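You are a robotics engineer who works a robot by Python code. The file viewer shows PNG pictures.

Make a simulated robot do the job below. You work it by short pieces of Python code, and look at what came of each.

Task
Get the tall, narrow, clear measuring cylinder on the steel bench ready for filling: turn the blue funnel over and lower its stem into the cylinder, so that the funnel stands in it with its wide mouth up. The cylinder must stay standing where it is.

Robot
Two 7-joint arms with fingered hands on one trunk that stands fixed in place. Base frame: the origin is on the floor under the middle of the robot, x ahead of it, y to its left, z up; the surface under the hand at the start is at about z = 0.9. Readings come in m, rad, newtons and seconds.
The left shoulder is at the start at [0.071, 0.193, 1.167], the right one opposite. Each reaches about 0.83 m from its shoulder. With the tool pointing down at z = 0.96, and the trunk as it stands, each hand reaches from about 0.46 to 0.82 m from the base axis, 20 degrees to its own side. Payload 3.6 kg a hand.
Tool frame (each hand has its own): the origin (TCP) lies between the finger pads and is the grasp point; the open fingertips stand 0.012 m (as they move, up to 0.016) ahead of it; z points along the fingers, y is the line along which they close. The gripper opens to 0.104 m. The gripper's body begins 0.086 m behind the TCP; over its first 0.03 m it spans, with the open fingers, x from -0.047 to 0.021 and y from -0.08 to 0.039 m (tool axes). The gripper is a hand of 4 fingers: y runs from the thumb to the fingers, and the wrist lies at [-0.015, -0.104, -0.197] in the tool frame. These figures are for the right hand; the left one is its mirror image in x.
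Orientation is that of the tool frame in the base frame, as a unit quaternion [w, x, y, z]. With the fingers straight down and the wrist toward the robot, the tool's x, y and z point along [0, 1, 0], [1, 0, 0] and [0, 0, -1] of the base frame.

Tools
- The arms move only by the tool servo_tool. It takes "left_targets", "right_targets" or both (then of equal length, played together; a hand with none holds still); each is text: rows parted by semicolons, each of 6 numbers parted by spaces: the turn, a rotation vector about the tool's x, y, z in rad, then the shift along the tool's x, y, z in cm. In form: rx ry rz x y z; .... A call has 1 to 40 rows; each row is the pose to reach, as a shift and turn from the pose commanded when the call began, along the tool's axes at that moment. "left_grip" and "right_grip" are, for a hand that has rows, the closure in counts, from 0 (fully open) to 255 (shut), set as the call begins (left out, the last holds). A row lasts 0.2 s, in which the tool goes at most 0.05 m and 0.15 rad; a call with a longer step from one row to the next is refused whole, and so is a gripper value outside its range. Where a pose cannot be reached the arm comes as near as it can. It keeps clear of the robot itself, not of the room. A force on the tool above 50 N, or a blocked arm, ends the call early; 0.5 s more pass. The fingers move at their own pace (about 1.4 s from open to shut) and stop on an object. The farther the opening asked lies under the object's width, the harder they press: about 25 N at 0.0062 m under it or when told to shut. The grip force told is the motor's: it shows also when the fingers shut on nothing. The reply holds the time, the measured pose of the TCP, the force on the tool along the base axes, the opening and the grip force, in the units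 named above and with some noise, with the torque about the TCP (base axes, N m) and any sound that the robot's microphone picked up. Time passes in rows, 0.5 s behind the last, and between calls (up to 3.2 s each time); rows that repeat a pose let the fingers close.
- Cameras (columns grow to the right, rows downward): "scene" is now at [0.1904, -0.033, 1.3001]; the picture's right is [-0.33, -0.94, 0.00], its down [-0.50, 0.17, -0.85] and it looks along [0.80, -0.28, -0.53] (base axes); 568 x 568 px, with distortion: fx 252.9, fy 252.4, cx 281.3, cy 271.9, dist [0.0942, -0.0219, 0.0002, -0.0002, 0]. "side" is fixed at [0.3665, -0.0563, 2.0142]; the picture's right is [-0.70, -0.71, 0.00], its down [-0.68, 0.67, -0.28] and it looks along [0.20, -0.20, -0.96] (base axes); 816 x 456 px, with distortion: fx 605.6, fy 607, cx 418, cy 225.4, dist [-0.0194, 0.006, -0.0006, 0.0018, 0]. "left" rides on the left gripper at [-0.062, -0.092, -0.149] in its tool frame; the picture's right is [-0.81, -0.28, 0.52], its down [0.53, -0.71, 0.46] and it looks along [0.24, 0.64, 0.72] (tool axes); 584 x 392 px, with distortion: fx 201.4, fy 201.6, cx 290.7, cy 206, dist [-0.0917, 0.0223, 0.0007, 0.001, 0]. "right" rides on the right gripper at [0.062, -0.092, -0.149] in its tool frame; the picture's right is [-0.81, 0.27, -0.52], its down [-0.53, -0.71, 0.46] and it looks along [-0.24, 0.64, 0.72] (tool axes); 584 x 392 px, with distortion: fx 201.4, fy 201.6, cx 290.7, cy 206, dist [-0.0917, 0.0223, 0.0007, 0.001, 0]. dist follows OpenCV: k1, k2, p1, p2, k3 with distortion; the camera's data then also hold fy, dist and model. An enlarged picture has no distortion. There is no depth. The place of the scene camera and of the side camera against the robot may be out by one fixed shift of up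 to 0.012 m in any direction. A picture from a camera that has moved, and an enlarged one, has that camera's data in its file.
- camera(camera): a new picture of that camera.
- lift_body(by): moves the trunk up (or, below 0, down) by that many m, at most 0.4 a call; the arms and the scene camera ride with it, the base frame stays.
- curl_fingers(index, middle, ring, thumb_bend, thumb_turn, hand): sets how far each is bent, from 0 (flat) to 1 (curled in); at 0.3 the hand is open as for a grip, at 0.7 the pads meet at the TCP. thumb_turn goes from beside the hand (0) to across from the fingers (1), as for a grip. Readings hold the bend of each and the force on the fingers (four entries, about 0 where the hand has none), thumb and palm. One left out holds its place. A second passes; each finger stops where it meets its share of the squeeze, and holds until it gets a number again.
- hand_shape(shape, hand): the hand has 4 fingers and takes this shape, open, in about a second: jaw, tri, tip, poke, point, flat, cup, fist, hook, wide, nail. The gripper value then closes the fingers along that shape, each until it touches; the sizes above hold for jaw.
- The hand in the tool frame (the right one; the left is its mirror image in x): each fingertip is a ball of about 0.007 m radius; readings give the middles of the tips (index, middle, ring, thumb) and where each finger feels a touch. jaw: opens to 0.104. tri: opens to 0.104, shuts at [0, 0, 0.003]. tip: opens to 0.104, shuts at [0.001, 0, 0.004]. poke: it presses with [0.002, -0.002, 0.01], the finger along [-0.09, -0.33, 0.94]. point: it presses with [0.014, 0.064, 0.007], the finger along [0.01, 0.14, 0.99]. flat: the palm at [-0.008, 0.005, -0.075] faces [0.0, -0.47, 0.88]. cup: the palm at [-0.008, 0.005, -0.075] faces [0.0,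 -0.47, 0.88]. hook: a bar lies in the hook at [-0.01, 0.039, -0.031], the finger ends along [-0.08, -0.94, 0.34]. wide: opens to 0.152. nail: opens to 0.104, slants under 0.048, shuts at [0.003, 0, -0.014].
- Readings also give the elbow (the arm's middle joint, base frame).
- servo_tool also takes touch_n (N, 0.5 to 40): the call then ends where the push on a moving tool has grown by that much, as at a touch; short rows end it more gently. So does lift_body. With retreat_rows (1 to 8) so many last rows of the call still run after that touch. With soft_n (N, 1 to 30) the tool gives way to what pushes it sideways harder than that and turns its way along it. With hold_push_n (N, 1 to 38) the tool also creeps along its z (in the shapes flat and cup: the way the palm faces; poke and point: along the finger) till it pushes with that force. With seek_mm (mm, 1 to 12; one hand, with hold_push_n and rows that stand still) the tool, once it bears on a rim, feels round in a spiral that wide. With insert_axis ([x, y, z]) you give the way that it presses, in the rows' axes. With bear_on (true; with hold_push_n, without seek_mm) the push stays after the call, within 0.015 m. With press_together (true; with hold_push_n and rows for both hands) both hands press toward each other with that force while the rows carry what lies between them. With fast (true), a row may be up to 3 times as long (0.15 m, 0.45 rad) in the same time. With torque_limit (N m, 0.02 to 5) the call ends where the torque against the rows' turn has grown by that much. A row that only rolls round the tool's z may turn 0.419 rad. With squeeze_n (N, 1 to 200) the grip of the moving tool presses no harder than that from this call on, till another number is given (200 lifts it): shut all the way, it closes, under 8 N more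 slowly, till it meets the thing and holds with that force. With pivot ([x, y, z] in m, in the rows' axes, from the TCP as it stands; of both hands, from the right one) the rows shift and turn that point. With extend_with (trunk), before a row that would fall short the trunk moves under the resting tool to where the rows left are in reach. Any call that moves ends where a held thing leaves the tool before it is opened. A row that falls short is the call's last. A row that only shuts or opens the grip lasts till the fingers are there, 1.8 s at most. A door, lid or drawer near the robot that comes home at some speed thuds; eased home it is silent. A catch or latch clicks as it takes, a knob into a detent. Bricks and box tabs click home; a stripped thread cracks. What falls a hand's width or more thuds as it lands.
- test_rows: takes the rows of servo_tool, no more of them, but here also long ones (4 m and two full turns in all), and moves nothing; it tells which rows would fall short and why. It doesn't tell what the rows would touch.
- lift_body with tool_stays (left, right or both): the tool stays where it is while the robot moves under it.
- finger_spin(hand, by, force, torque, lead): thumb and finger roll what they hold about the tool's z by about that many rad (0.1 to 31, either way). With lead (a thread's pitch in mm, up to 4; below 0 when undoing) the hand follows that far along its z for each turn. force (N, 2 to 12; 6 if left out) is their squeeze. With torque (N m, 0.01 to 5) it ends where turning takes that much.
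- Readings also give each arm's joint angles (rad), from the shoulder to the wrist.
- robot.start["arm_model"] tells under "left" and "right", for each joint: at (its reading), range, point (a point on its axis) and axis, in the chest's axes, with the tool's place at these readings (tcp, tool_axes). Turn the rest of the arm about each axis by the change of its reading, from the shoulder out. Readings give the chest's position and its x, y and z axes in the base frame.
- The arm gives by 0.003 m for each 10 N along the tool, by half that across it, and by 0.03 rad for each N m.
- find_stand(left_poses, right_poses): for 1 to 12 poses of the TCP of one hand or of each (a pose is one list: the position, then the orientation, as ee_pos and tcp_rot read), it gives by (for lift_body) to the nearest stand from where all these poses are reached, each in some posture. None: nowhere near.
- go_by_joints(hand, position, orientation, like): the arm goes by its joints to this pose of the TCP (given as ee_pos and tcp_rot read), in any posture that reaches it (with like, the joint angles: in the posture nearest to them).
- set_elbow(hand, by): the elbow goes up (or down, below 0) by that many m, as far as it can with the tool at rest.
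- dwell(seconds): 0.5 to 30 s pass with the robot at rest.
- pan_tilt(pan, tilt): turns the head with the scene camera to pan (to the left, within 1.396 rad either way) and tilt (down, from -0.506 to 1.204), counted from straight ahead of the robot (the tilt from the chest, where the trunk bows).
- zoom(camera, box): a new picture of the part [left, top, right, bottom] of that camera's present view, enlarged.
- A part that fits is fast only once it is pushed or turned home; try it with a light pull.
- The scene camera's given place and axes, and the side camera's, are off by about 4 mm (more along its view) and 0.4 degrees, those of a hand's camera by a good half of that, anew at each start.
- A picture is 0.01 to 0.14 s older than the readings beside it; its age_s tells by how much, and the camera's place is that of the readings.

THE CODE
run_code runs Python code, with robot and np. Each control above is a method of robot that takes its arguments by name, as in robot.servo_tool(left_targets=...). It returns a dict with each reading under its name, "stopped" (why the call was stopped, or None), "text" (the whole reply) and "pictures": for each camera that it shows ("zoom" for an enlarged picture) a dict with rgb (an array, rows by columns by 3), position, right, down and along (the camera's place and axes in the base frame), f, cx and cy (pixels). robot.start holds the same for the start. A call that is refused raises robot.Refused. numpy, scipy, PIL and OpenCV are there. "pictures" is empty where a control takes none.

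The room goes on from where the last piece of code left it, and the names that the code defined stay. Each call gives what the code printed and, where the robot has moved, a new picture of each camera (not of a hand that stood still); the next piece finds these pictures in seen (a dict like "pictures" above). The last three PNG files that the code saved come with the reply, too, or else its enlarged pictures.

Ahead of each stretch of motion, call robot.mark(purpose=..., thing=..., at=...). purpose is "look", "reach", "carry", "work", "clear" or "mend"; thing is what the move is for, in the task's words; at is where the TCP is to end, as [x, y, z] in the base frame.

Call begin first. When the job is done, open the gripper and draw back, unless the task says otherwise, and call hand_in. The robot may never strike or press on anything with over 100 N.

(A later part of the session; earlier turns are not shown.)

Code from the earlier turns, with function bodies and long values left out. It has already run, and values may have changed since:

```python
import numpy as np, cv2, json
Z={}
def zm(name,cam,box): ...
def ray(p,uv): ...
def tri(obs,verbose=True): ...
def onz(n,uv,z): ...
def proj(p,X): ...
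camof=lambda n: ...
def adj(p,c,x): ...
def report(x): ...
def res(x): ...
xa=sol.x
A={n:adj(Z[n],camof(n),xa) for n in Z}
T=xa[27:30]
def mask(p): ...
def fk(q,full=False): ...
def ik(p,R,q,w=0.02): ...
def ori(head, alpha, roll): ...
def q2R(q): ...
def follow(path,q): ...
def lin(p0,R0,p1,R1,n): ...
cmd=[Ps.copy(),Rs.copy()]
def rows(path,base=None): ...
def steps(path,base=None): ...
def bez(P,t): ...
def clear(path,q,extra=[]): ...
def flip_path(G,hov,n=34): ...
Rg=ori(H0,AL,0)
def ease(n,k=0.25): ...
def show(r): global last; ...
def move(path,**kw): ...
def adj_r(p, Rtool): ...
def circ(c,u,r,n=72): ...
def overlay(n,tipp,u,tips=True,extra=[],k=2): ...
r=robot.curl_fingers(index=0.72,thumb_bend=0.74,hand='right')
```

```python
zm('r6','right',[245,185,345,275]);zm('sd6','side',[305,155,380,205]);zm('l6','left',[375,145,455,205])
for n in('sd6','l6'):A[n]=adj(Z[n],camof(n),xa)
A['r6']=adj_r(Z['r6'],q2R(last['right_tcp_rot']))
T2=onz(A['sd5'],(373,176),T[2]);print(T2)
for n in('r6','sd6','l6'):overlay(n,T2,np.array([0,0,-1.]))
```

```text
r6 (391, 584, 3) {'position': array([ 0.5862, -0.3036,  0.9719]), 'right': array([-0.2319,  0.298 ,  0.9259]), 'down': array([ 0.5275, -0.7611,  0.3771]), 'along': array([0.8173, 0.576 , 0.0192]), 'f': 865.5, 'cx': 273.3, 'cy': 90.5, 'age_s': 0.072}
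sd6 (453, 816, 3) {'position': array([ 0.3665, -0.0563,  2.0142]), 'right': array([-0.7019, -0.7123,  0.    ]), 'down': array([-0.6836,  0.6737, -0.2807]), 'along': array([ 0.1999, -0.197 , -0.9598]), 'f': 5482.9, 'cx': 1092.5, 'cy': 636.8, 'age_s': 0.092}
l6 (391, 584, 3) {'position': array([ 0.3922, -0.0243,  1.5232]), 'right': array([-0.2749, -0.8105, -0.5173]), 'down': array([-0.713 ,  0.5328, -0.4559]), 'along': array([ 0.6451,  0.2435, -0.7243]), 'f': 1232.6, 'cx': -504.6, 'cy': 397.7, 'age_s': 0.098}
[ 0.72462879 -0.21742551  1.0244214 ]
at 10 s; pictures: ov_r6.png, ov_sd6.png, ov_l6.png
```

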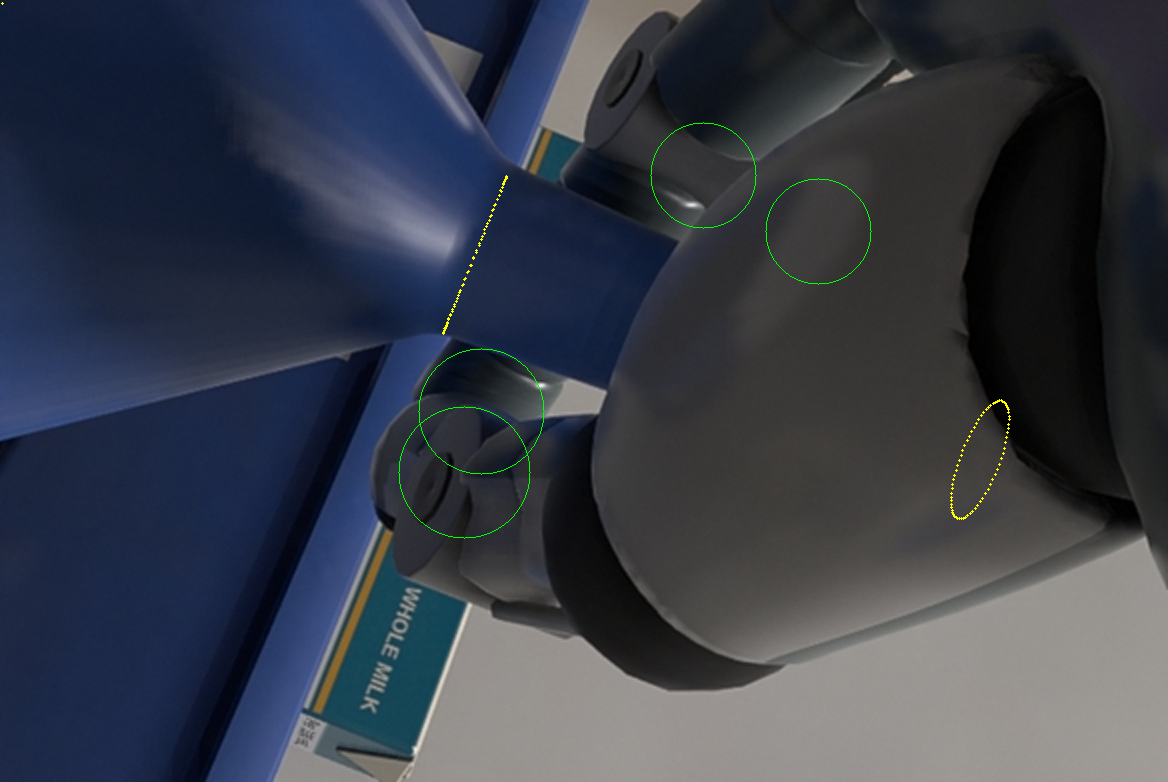

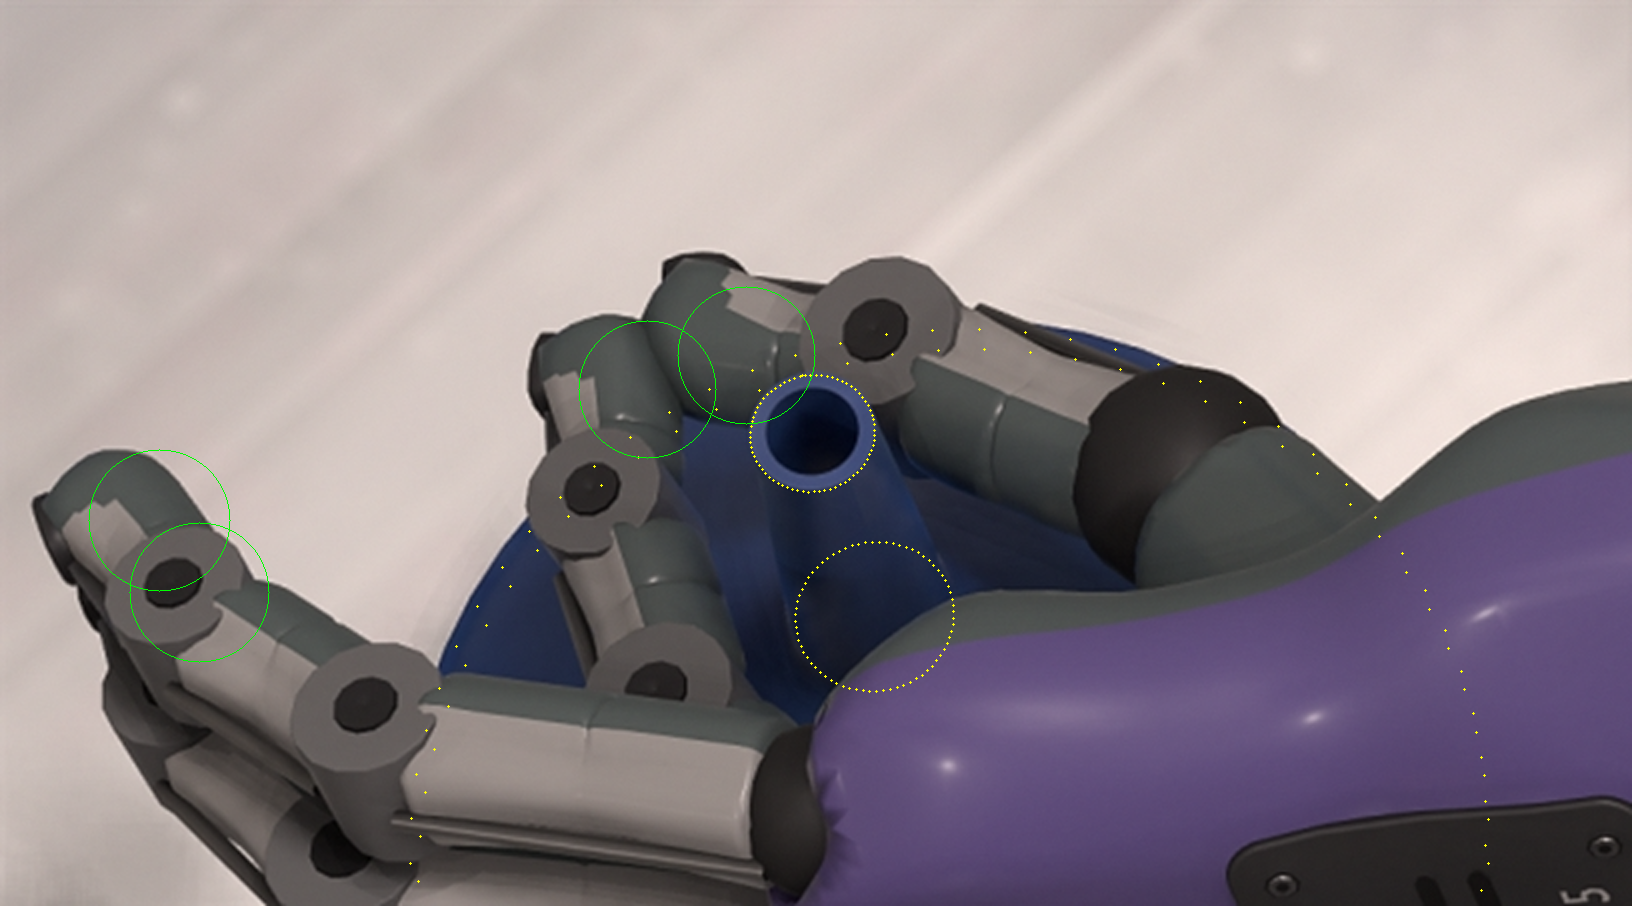

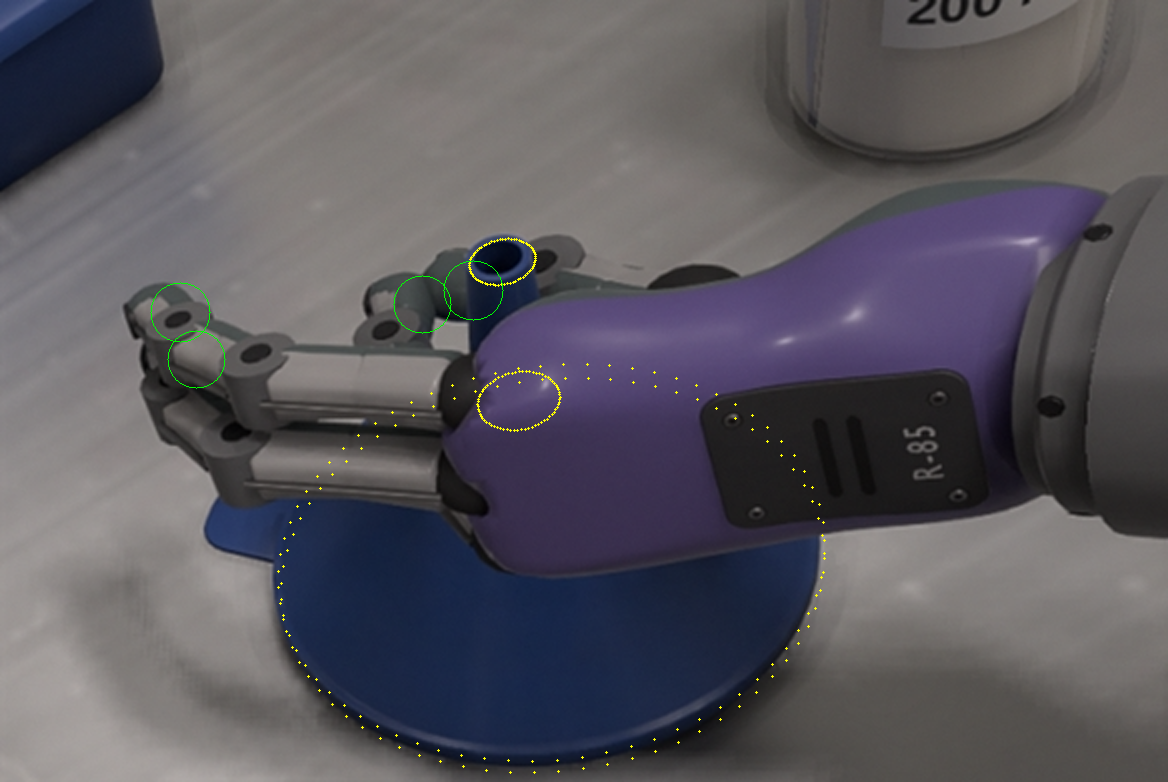

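```python
Rm=q2R(last['right_tcp_rot']);Pm=np.array(last['right_ee_pos'])
ft=[Pm+Rm@np.array(f) for f in last['right_fingertips']]
for i,a,b in[(0,(605,385),(397,300)),(3,(712,330),(460,278)),(2,(115,520),(157,312))]:
    print(i,np.round((onz(A['sd6'],np.array(a)/2-.25,ft[i][2])-ft[i])*1000,1),np.round((onz(A['l6'],np.array(b)/2-.25,ft[i][2])-ft[i])*1000,1))
print(onz(A['l6'],(503/2-.25,260/2-.25),T[2]),T2)
# funnel as the right hand's own camera sees it
zm('r7','right',[120,90,330,270]);A['r7']=adj_r(Z['r7'],Rm)
overlay('r7',T2,np.array([0,0,-1.]))
import shutil;shutil.copy('ov_r7.png','ov_r7a.png')
overlay('r7',T2-[.003,.003,0],np.array([0,0,-1.]))
```

```text
0 [3.3 2.8 0. ] [4.5 3.  0. ]
3 [ 4.4  0.7 -0. ] [ 4.7 -0.1  0. ]
2 [2.9 3.1 0. ] [3.6 3.6 0. ]
[ 0.72479417 -0.21780395  1.0244214 ] [ 0.72462879 -0.21742551  1.0244214 ]
r7 (391, 584, 3) {'position': array([ 0.5862, -0.3036,  0.9719]), 'right': array([-0.2319,  0.298 ,  0.9259]), 'down': array([ 0.5275, -0.7611,  0.3771]), 'along': array([0.8173, 0.576 , 0.0192]), 'f': 404.3, 'cx': 438.2, 'cy': 253.9, 'age_s': 0.072}
at 10 s; pictures: r7.png, ov_r7a.png, ov_r7.png
```

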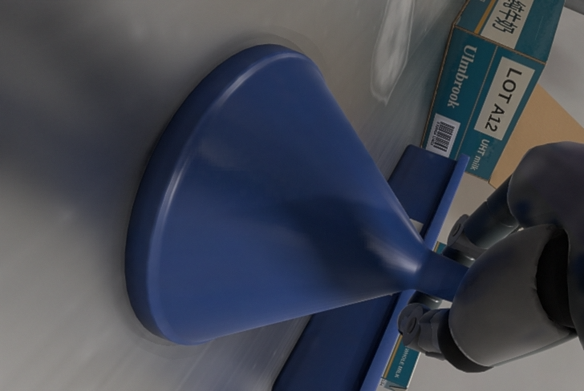

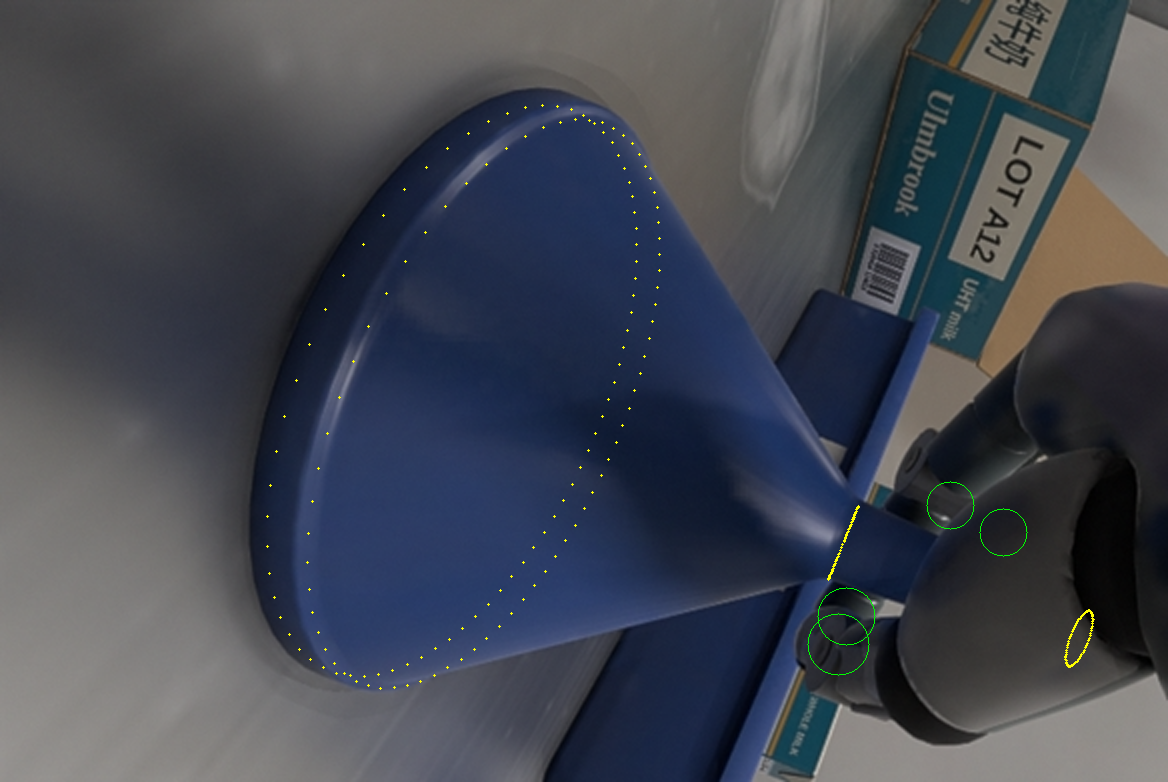

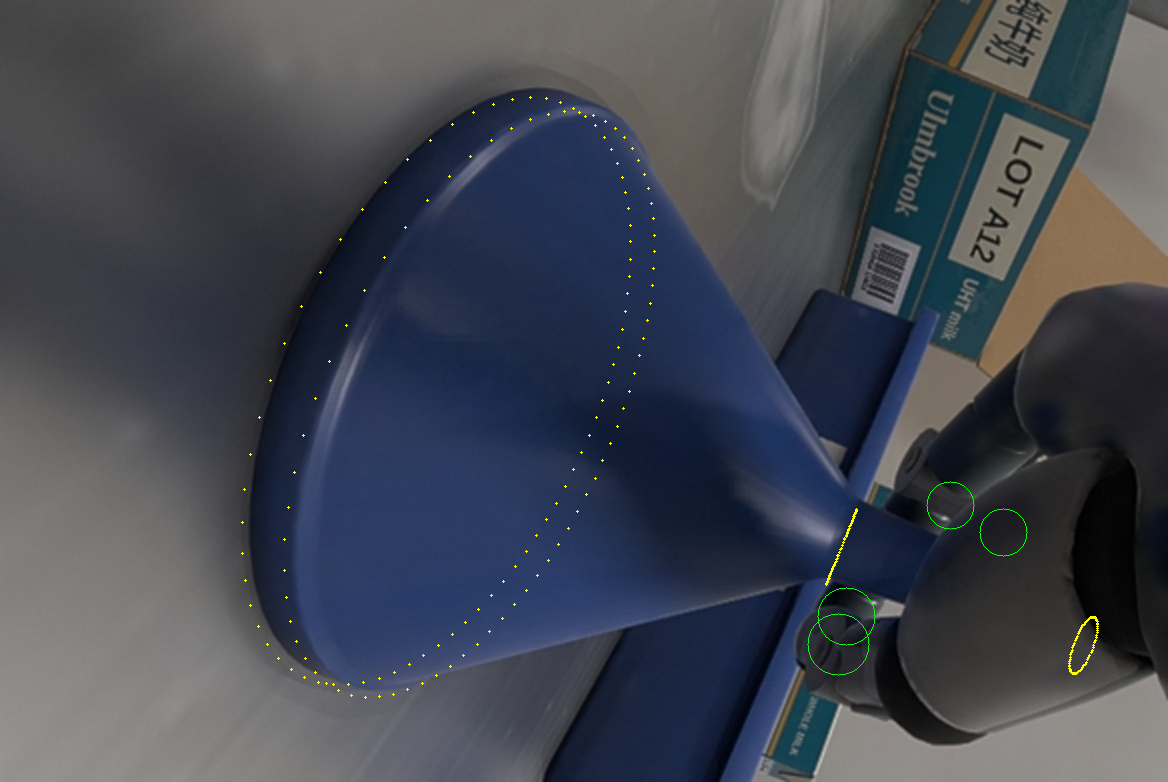

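```python
delta=np.array([0.0038,0.002,0])
pinch_w=np.r_[(T2-delta)[:2],0.9803];pinch_t=np.array([0.0066,0,0.0047])
cmd[0]=np.array(last['right_ee_pos'])
G=pinch_w-Rg@pinch_t;print(G)
robot.mark(purpose='mend',thing='blue funnel',at=[float(v) for v in G])
r=robot.curl_fingers(index=0.59,thumb_bend=0.60,hand='right');print(r['right_fingertips'],r['right_bend'])
p0=cmd[0].copy()
r=move([(p0+(G-p0)*t,Rg) for t in ease(4,.4)],squeeze_n=6)
def look(tag,Tf,u=np.array([0,0,-1.])):
    zm('r'+tag,'right',[225,185,335,285]);zm('sd'+tag,'side',[310,160,385,210]);zm('l'+tag,'left',[375,145,455,205])
    for n in('sd'+tag,'l'+tag):
        A[n]=adj(Z[n],camof(n),xa);A[n]['position']=A[n]['position']-delta
    A['r'+tag]=adj_r(Z['r'+tag],q2R(last['right_tcp_rot']))
    for n in('r','sd','l'):overlay(n+tag,Tf,u)
look('8',T2-delta)
print('stem in tool',q2R(last['right_tcp_rot']).T@(pinch_w-np.array(last['right_ee_pos'])))
```

```text
[ 0.71827357 -0.21920195  0.98798576]
[[0.0061, 0.0209, 0.0043], [-0.0113, 0.0592, 0.0038], [-0.028, 0.0591, 0.0004], [0.0072, -0.022, 0.0032]] [0.59, 0.3, 0.3, 0.5, 0.97]
stopped None
t: 12.0
right_ee_pos: [0.719, -0.2185, 0.9882]
right_tcp_rot: [0.591, 0.033, 0.805, -0.026]
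right_wrist_force: [0.5, -0.6, 0.5]
right_moment: [0.04, 0.04, -0.02]
right_width: 0.0282
right_gripper_force: 0.1
right_shape: fingers
right_bend: [0.59, 0.3, 0.3, 0.49, 0.97]
right_finger forces: [0.0, 0.0, 0.1, 0.1, 0.2, 0.0]
right_fingertips: [[0.0061, 0.0209, 0.0043], [-0.0113, 0.0592, 0.0038], [-0.028, 0.0591, 0.0004], [0.0072, -0.022, 0.0032]]
right_joint angles: [-1.182, 2.199, 1.386, 1.484, 0.696, 0.044, -0.56]
right_elbow: [0.276, -0.4265, 1.1411]
right joints allow a turn about the tool's z of: [0.0, -0.524]
trunk travel left (down, up): [-0.4, 0.136]
chest position: [0.0519, 0.0009, 1.1754]
chest axes: [[0.8808, 0.0, -0.4735], [0.0, 1.0, -0.0001], [0.4735, 0.0, 0.8808]]
head pan, tilt: [-0.333, 0.557]
pose error mm [0.7 0.7 0.2] deg [-0.13  0.44  0.18]
r8 (391, 584, 3) {'position': array([ 0.5519, -0.2989,  0.9739]), 'right': array([-0.228 ,  0.298 ,  0.9269]), 'down': array([ 0.5332, -0.7583,  0.3749]), 'along': array([0.8147, 0.5797, 0.014 ]), 'f': 772.8, 'cx': 334.7, 'cy': 81.2, 'age_s': 0.095}
sd8 (453, 816, 3) {'position': array([ 0.3665, -0.0563,  2.0142]), 'right': array([-0.7019, -0.7123,  0.    ]), 'down': array([-0.6836,  0.6737, -0.2807]), 'along': array([ 0.1999, -0.197 , -0.9598]), 'f': 5482.9, 'cx': 1047.0, 'cy': 591.7, 'age_s': 0.081}
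l8 (391, 584, 3) {'position': array([ 0.3923, -0.0242,  1.5231]), 'right': array([-0.275 , -0.8105, -0.5171]), 'down': array([-0.713 ,  0.5328, -0.4559]), 'along': array([ 0.645 ,  0.2433, -0.7244]), 'f': 1232.6, 'cx': -504.6, 'cy': 397.7, 'age_s': 0.088}
stem in tool [ 0.00697065 -0.00074616  0.00417904]
at 12 s; pictures: scene, right, side, ov_r8.png, ov_sd8.png, ov_l8.png
```

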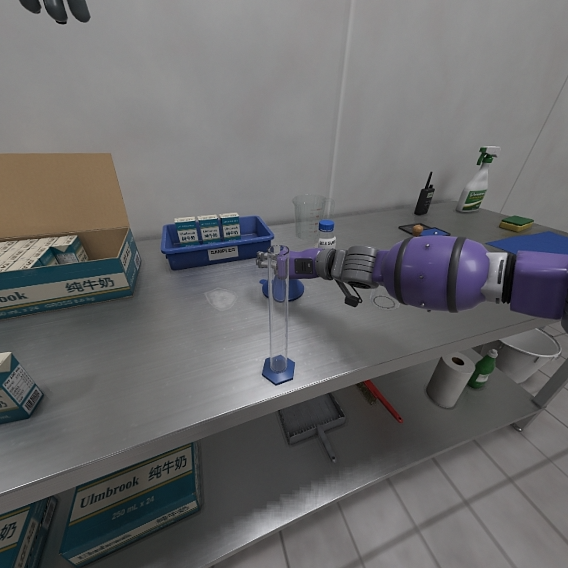

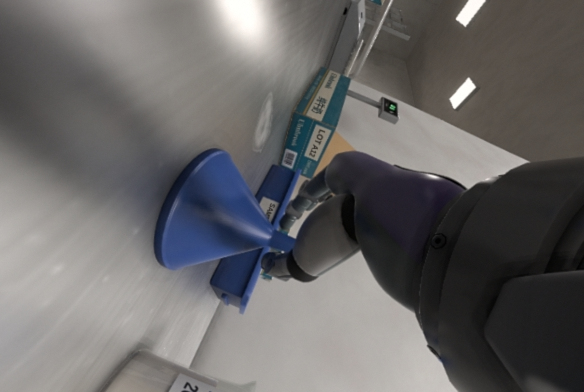

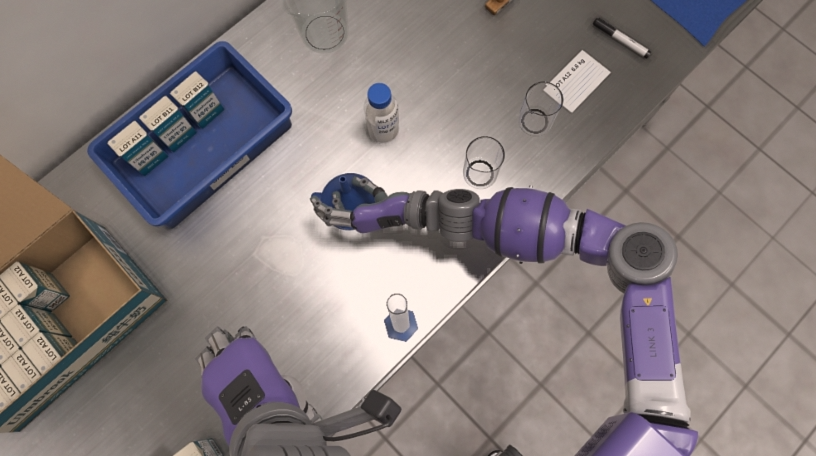

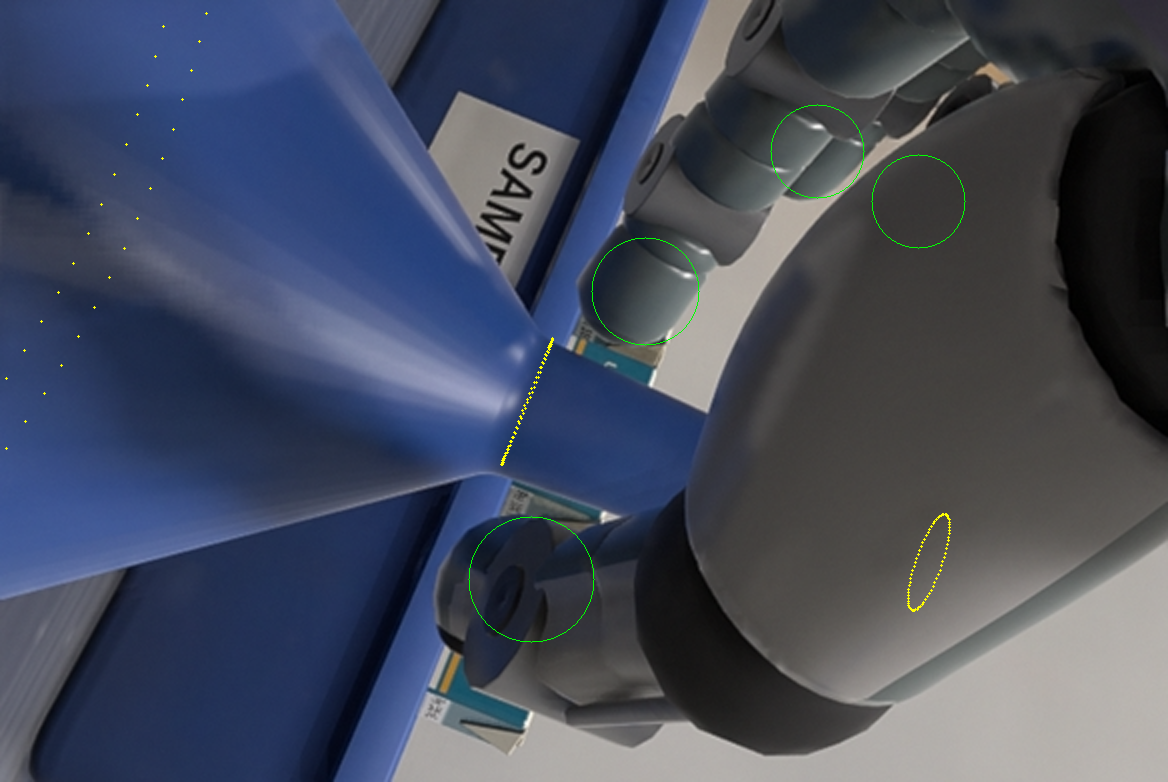

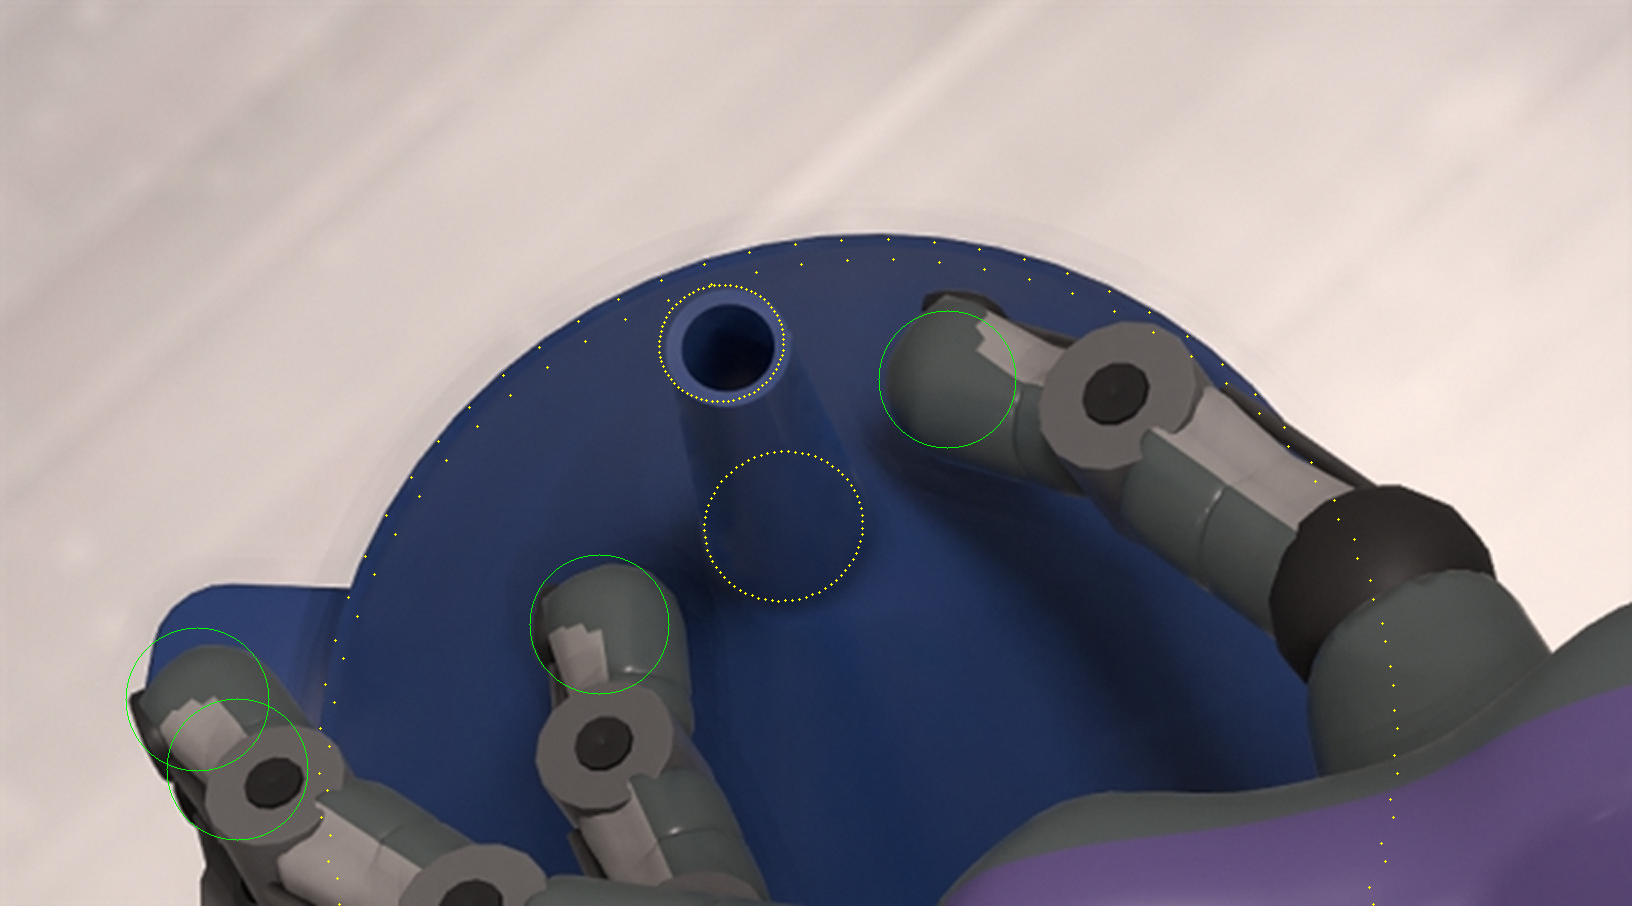

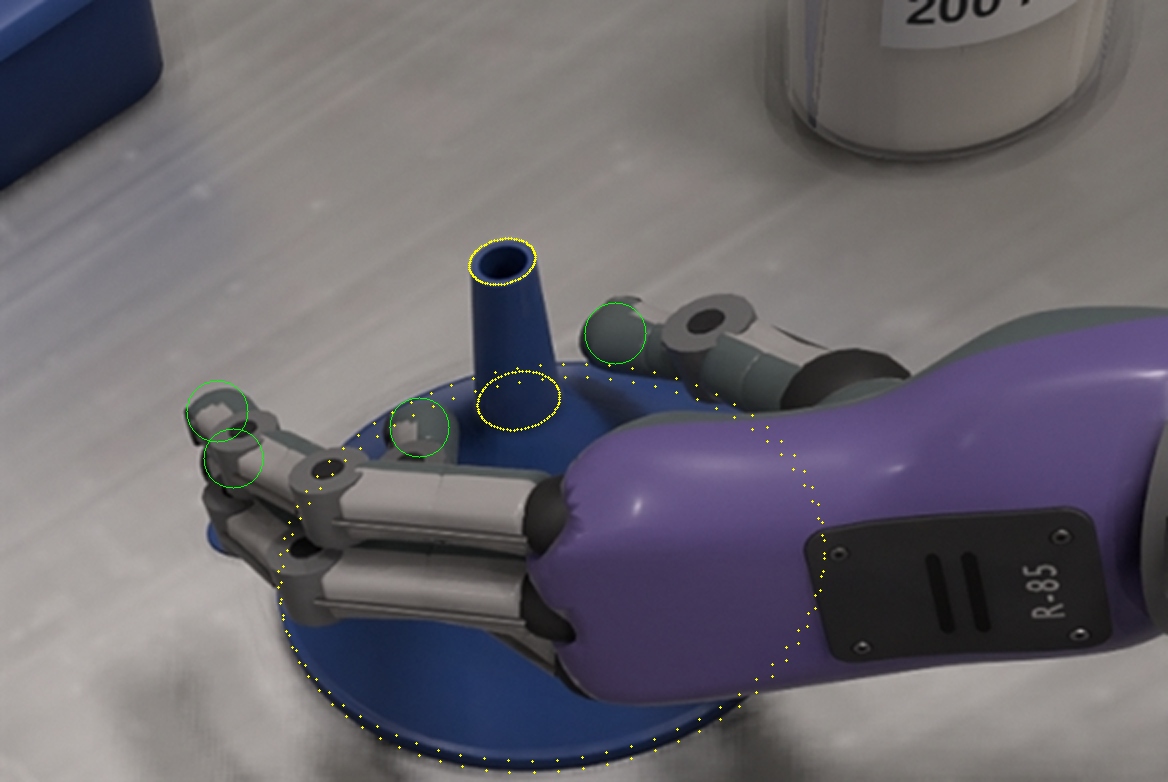

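```python
robot.mark(purpose='reach',thing='blue funnel',at=[float(v) for v in G])
r=robot.curl_fingers(index=0.675,thumb_bend=0.685,hand='right');show(r)
look('9',T2-delta)
```

```text
stopped None
t: 13.2
right_ee_pos: [0.719, -0.2185, 0.9886]
right_tcp_rot: [0.591, 0.032, 0.805, -0.026]
right_wrist_force: [-0.4, -1.1, 0.0]
right_mean force: [-0.19, 0.09, -0.05]
right_moment: [0.04, 0.02, 0.0]
right_width: 0.0142
right_gripper_force: 2.5
right_shape: fingers
right_bend: [0.59, 0.3, 0.3, 0.68, 0.98]
right_finger forces: [2.6, 0.0, 0.0, 0.1, 2.9, 0.0]
right_fingertips: [[0.0069, 0.0201, 0.0047], [-0.0113, 0.0592, 0.0038], [-0.028, 0.0591, 0.0004], [0.0075, -0.0098, 0.0016]]
right_touch: [[0.0072, 0.0146, 0.0054], -, -, [0.0068, -0.0029, 0.0035]]
right_joint angles: [-1.18, 2.199, 1.384, 1.484, 0.698, 0.044, -0.56]
right_elbow: [0.276, -0.4265, 1.1411]
trunk travel left (down, up): [-0.4, 0.136]
chest position: [0.0517, 0.0008, 1.1754]
chest axes: [[0.8809, 0.0, -0.4733], [0.0, 1.0, 0.0], [0.4733, 0.0, 0.8809]]
head pan, tilt: [-0.333, 0.557]
r9 (391, 584, 3) {'position': array([ 0.5519, -0.2989,  0.9743]), 'right': array([-0.2285,  0.2976,  0.927 ]), 'down': array([ 0.5334, -0.7582,  0.3749]), 'along': array([0.8144, 0.5801, 0.0145]), 'f': 772.8, 'cx': 334.7, 'cy': 81.2, 'age_s': 0.09}
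sd9 (453, 816, 3) {'position': array([ 0.3665, -0.0563,  2.0142]), 'right': array([-0.7019, -0.7123,  0.    ]), 'down': array([-0.6836,  0.6737, -0.2807]), 'along': array([ 0.1999, -0.197 , -0.9598]), 'f': 5482.9, 'cx': 1047.0, 'cy': 591.7, 'age_s': 0.076}
l9 (391, 584, 3) {'position': array([ 0.3921, -0.0243,  1.5232]), 'right': array([-0.2748, -0.8105, -0.5173]), 'down': array([-0.7129,  0.5328, -0.456 ]), 'along': array([ 0.6452,  0.2435, -0.7242]), 'f': 1232.6, 'cx': -504.6, 'cy': 397.7, 'age_s': 0.082}
at 13 s; pictures: scene, right, side, ov_r9.png, ov_sd9.png, ov_l9.png
```

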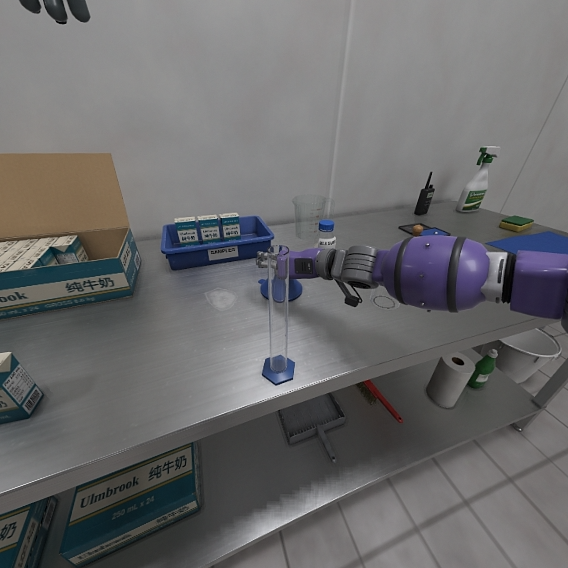

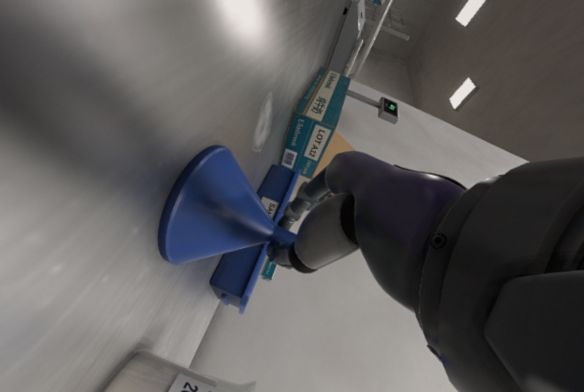

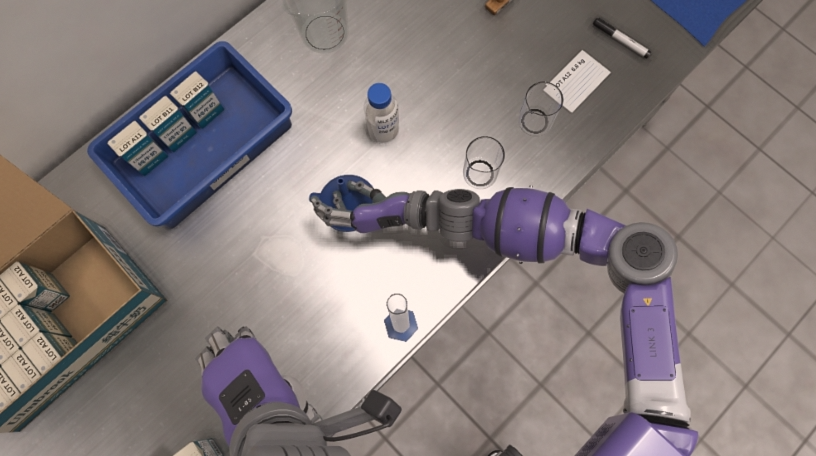

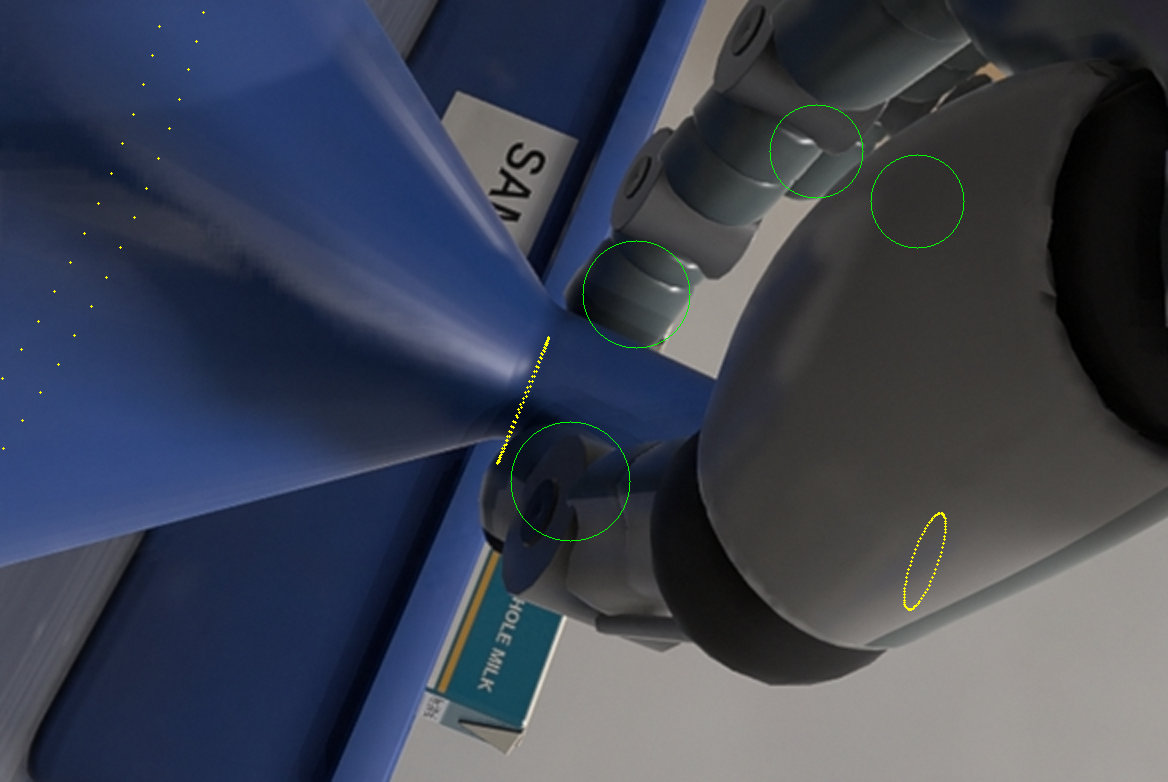

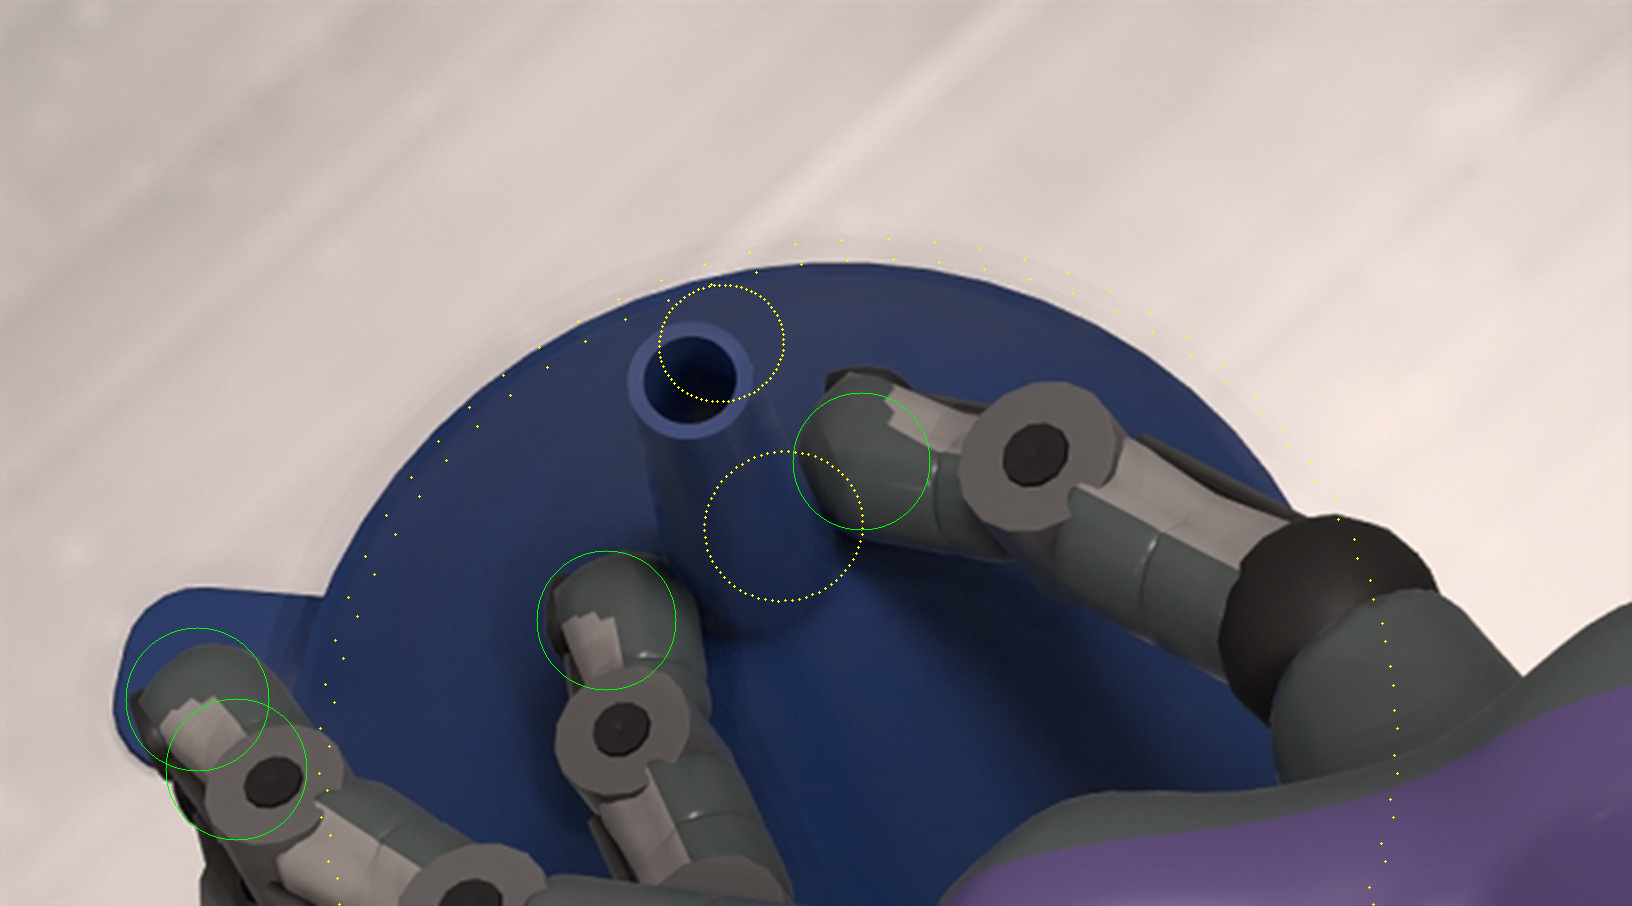

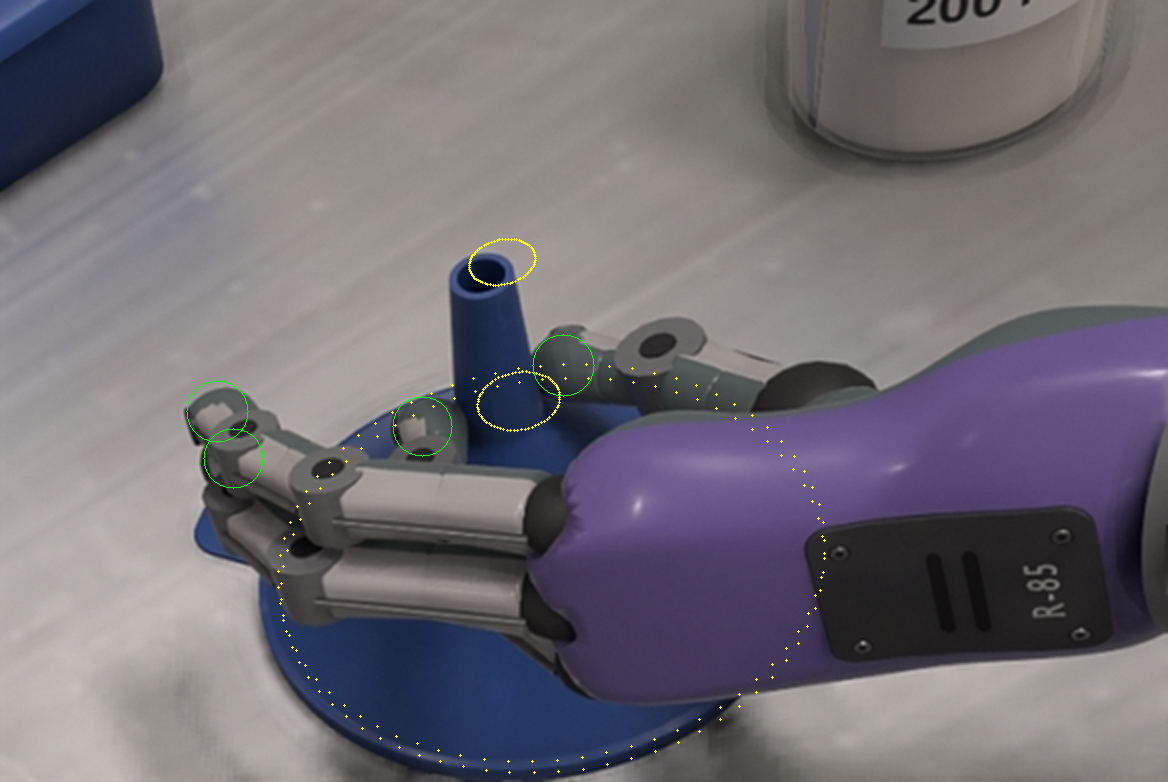

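```python
r=move([(cmd[0].copy(),cmd[1].copy())],squeeze_n=12)
r=robot.curl_fingers(index=0.70,hand='right');show(r)
look('10',T2-delta+[0,0.005,0])
```

```text
stopped None
t: 13.9
right_ee_pos: [0.7189, -0.2183, 0.9886]
right_tcp_rot: [0.591, 0.032, 0.805, -0.026]
right_wrist_force: [-0.8, 0.7, 0.7]
right_mean force: [0.01, -0.14, 1.19]
right_moment: [0.03, 0.0, 0.02]
right_width: 0.015
right_gripper_force: 1.5
right_shape: fingers
right_bend: [0.58, 0.3, 0.3, 0.67, 0.98]
right_finger forces: [1.7, 0.0, 0.2, 0.0, 1.3, 0.0]
right_fingertips: [[0.0068, 0.0202, 0.0059], [-0.0113, 0.0592, 0.0038], [-0.028, 0.0591, 0.0004], [0.008, -0.0088, 0.002]]
right_touch: [[0.0079, 0.0154, 0.0044], -, -, [0.0075, -0.0027, 0.0034]]
right_joint angles: [-1.18, 2.199, 1.384, 1.484, 0.698, 0.044, -0.56]
right_elbow: [0.276, -0.4265, 1.1411]
right joints allow a turn about the tool's z of: [0.0, -0.698]
trunk travel left (down, up): [-0.4, 0.136]
chest position: [0.0517, 0.0009, 1.1754]
chest axes: [[0.8809, 0.0, -0.4733], [0.0, 1.0, -0.0001], [0.4733, 0.0001, 0.8809]]
head pan, tilt: [-0.333, 0.557]
pose error mm [0.6 0.9 0.6] deg [-0.19  0.44  0.28]
stopped None
t: 14.7
right_ee_pos: [0.7189, -0.2185, 0.9884]
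right_tcp_rot: [0.591, 0.032, 0.805, -0.026]
right_wrist_force: [-0.6, 0.3, 0.3]
right_mean force: [0.11, 0.04, 0.76]
right_moment: [0.03, -0.01, 0.0]
right_width: 0.0148
right_gripper_force: 2.4
right_shape: fingers
right_bend: [0.57, 0.3, 0.3, 0.69, 0.98]
right_finger forces: [2.4, 0.1, 0.0, 0.0, 2.0, 0.1]
right_fingertips: [[0.0068, 0.0202, 0.0059], [-0.0113, 0.0592, 0.0038], [-0.028, 0.0591, 0.0004], [0.0062, -0.0087, 0.0026]]
right_touch: [[0.0077, 0.0156, 0.006], -, -, [0.007, -0.0012, 0.0034]]
right_joint angles: [-1.18, 2.199, 1.384, 1.484, 0.698, 0.044, -0.56]
right_elbow: [0.276, -0.4265, 1.1411]
trunk travel left (down, up): [-0.4, 0.136]
chest position: [0.0517, 0.0008, 1.1754]
chest axes: [[0.8809, 0.0, -0.4733], [0.0, 1.0, 0.0], [0.4733, 0.0, 0.8809]]
head pan, tilt: [-0.333, 0.557]
r10 (391, 584, 3) {'position': array([ 0.5518, -0.2989,  0.9741]), 'right': array([-0.2282,  0.2974,  0.9271]), 'down': array([ 0.5334, -0.7583,  0.3745]), 'along': array([0.8144, 0.58  , 0.0145]), 'f': 772.8, 'cx': 334.7, 'cy': 81.2, 'age_s': 0.1}
sd10 (453, 816, 3) {'position': array([ 0.3665, -0.0563,  2.0142]), 'right': array([-0.7019, -0.7123,  0.    ]), 'down': array([-0.6836,  0.6737, -0.2807]), 'along': array([ 0.1999, -0.197 , -0.9598]), 'f': 5482.9, 'cx': 1047.0, 'cy': 591.7, 'age_s': 0.086}
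l10 (391, 584, 3) {'position': array([ 0.3921, -0.0242,  1.5232]), 'right': array([-0.2749, -0.8105, -0.5173]), 'down': array([-0.7129,  0.5328, -0.456 ]), 'along': array([ 0.6452,  0.2434, -0.7242]), 'f': 1232.6, 'cx': -504.6, 'cy': 397.7, 'age_s': 0.092}
at 15 s; pictures: scene, side, ov_r10.png, ov_sd10.png, ov_l10.png
```

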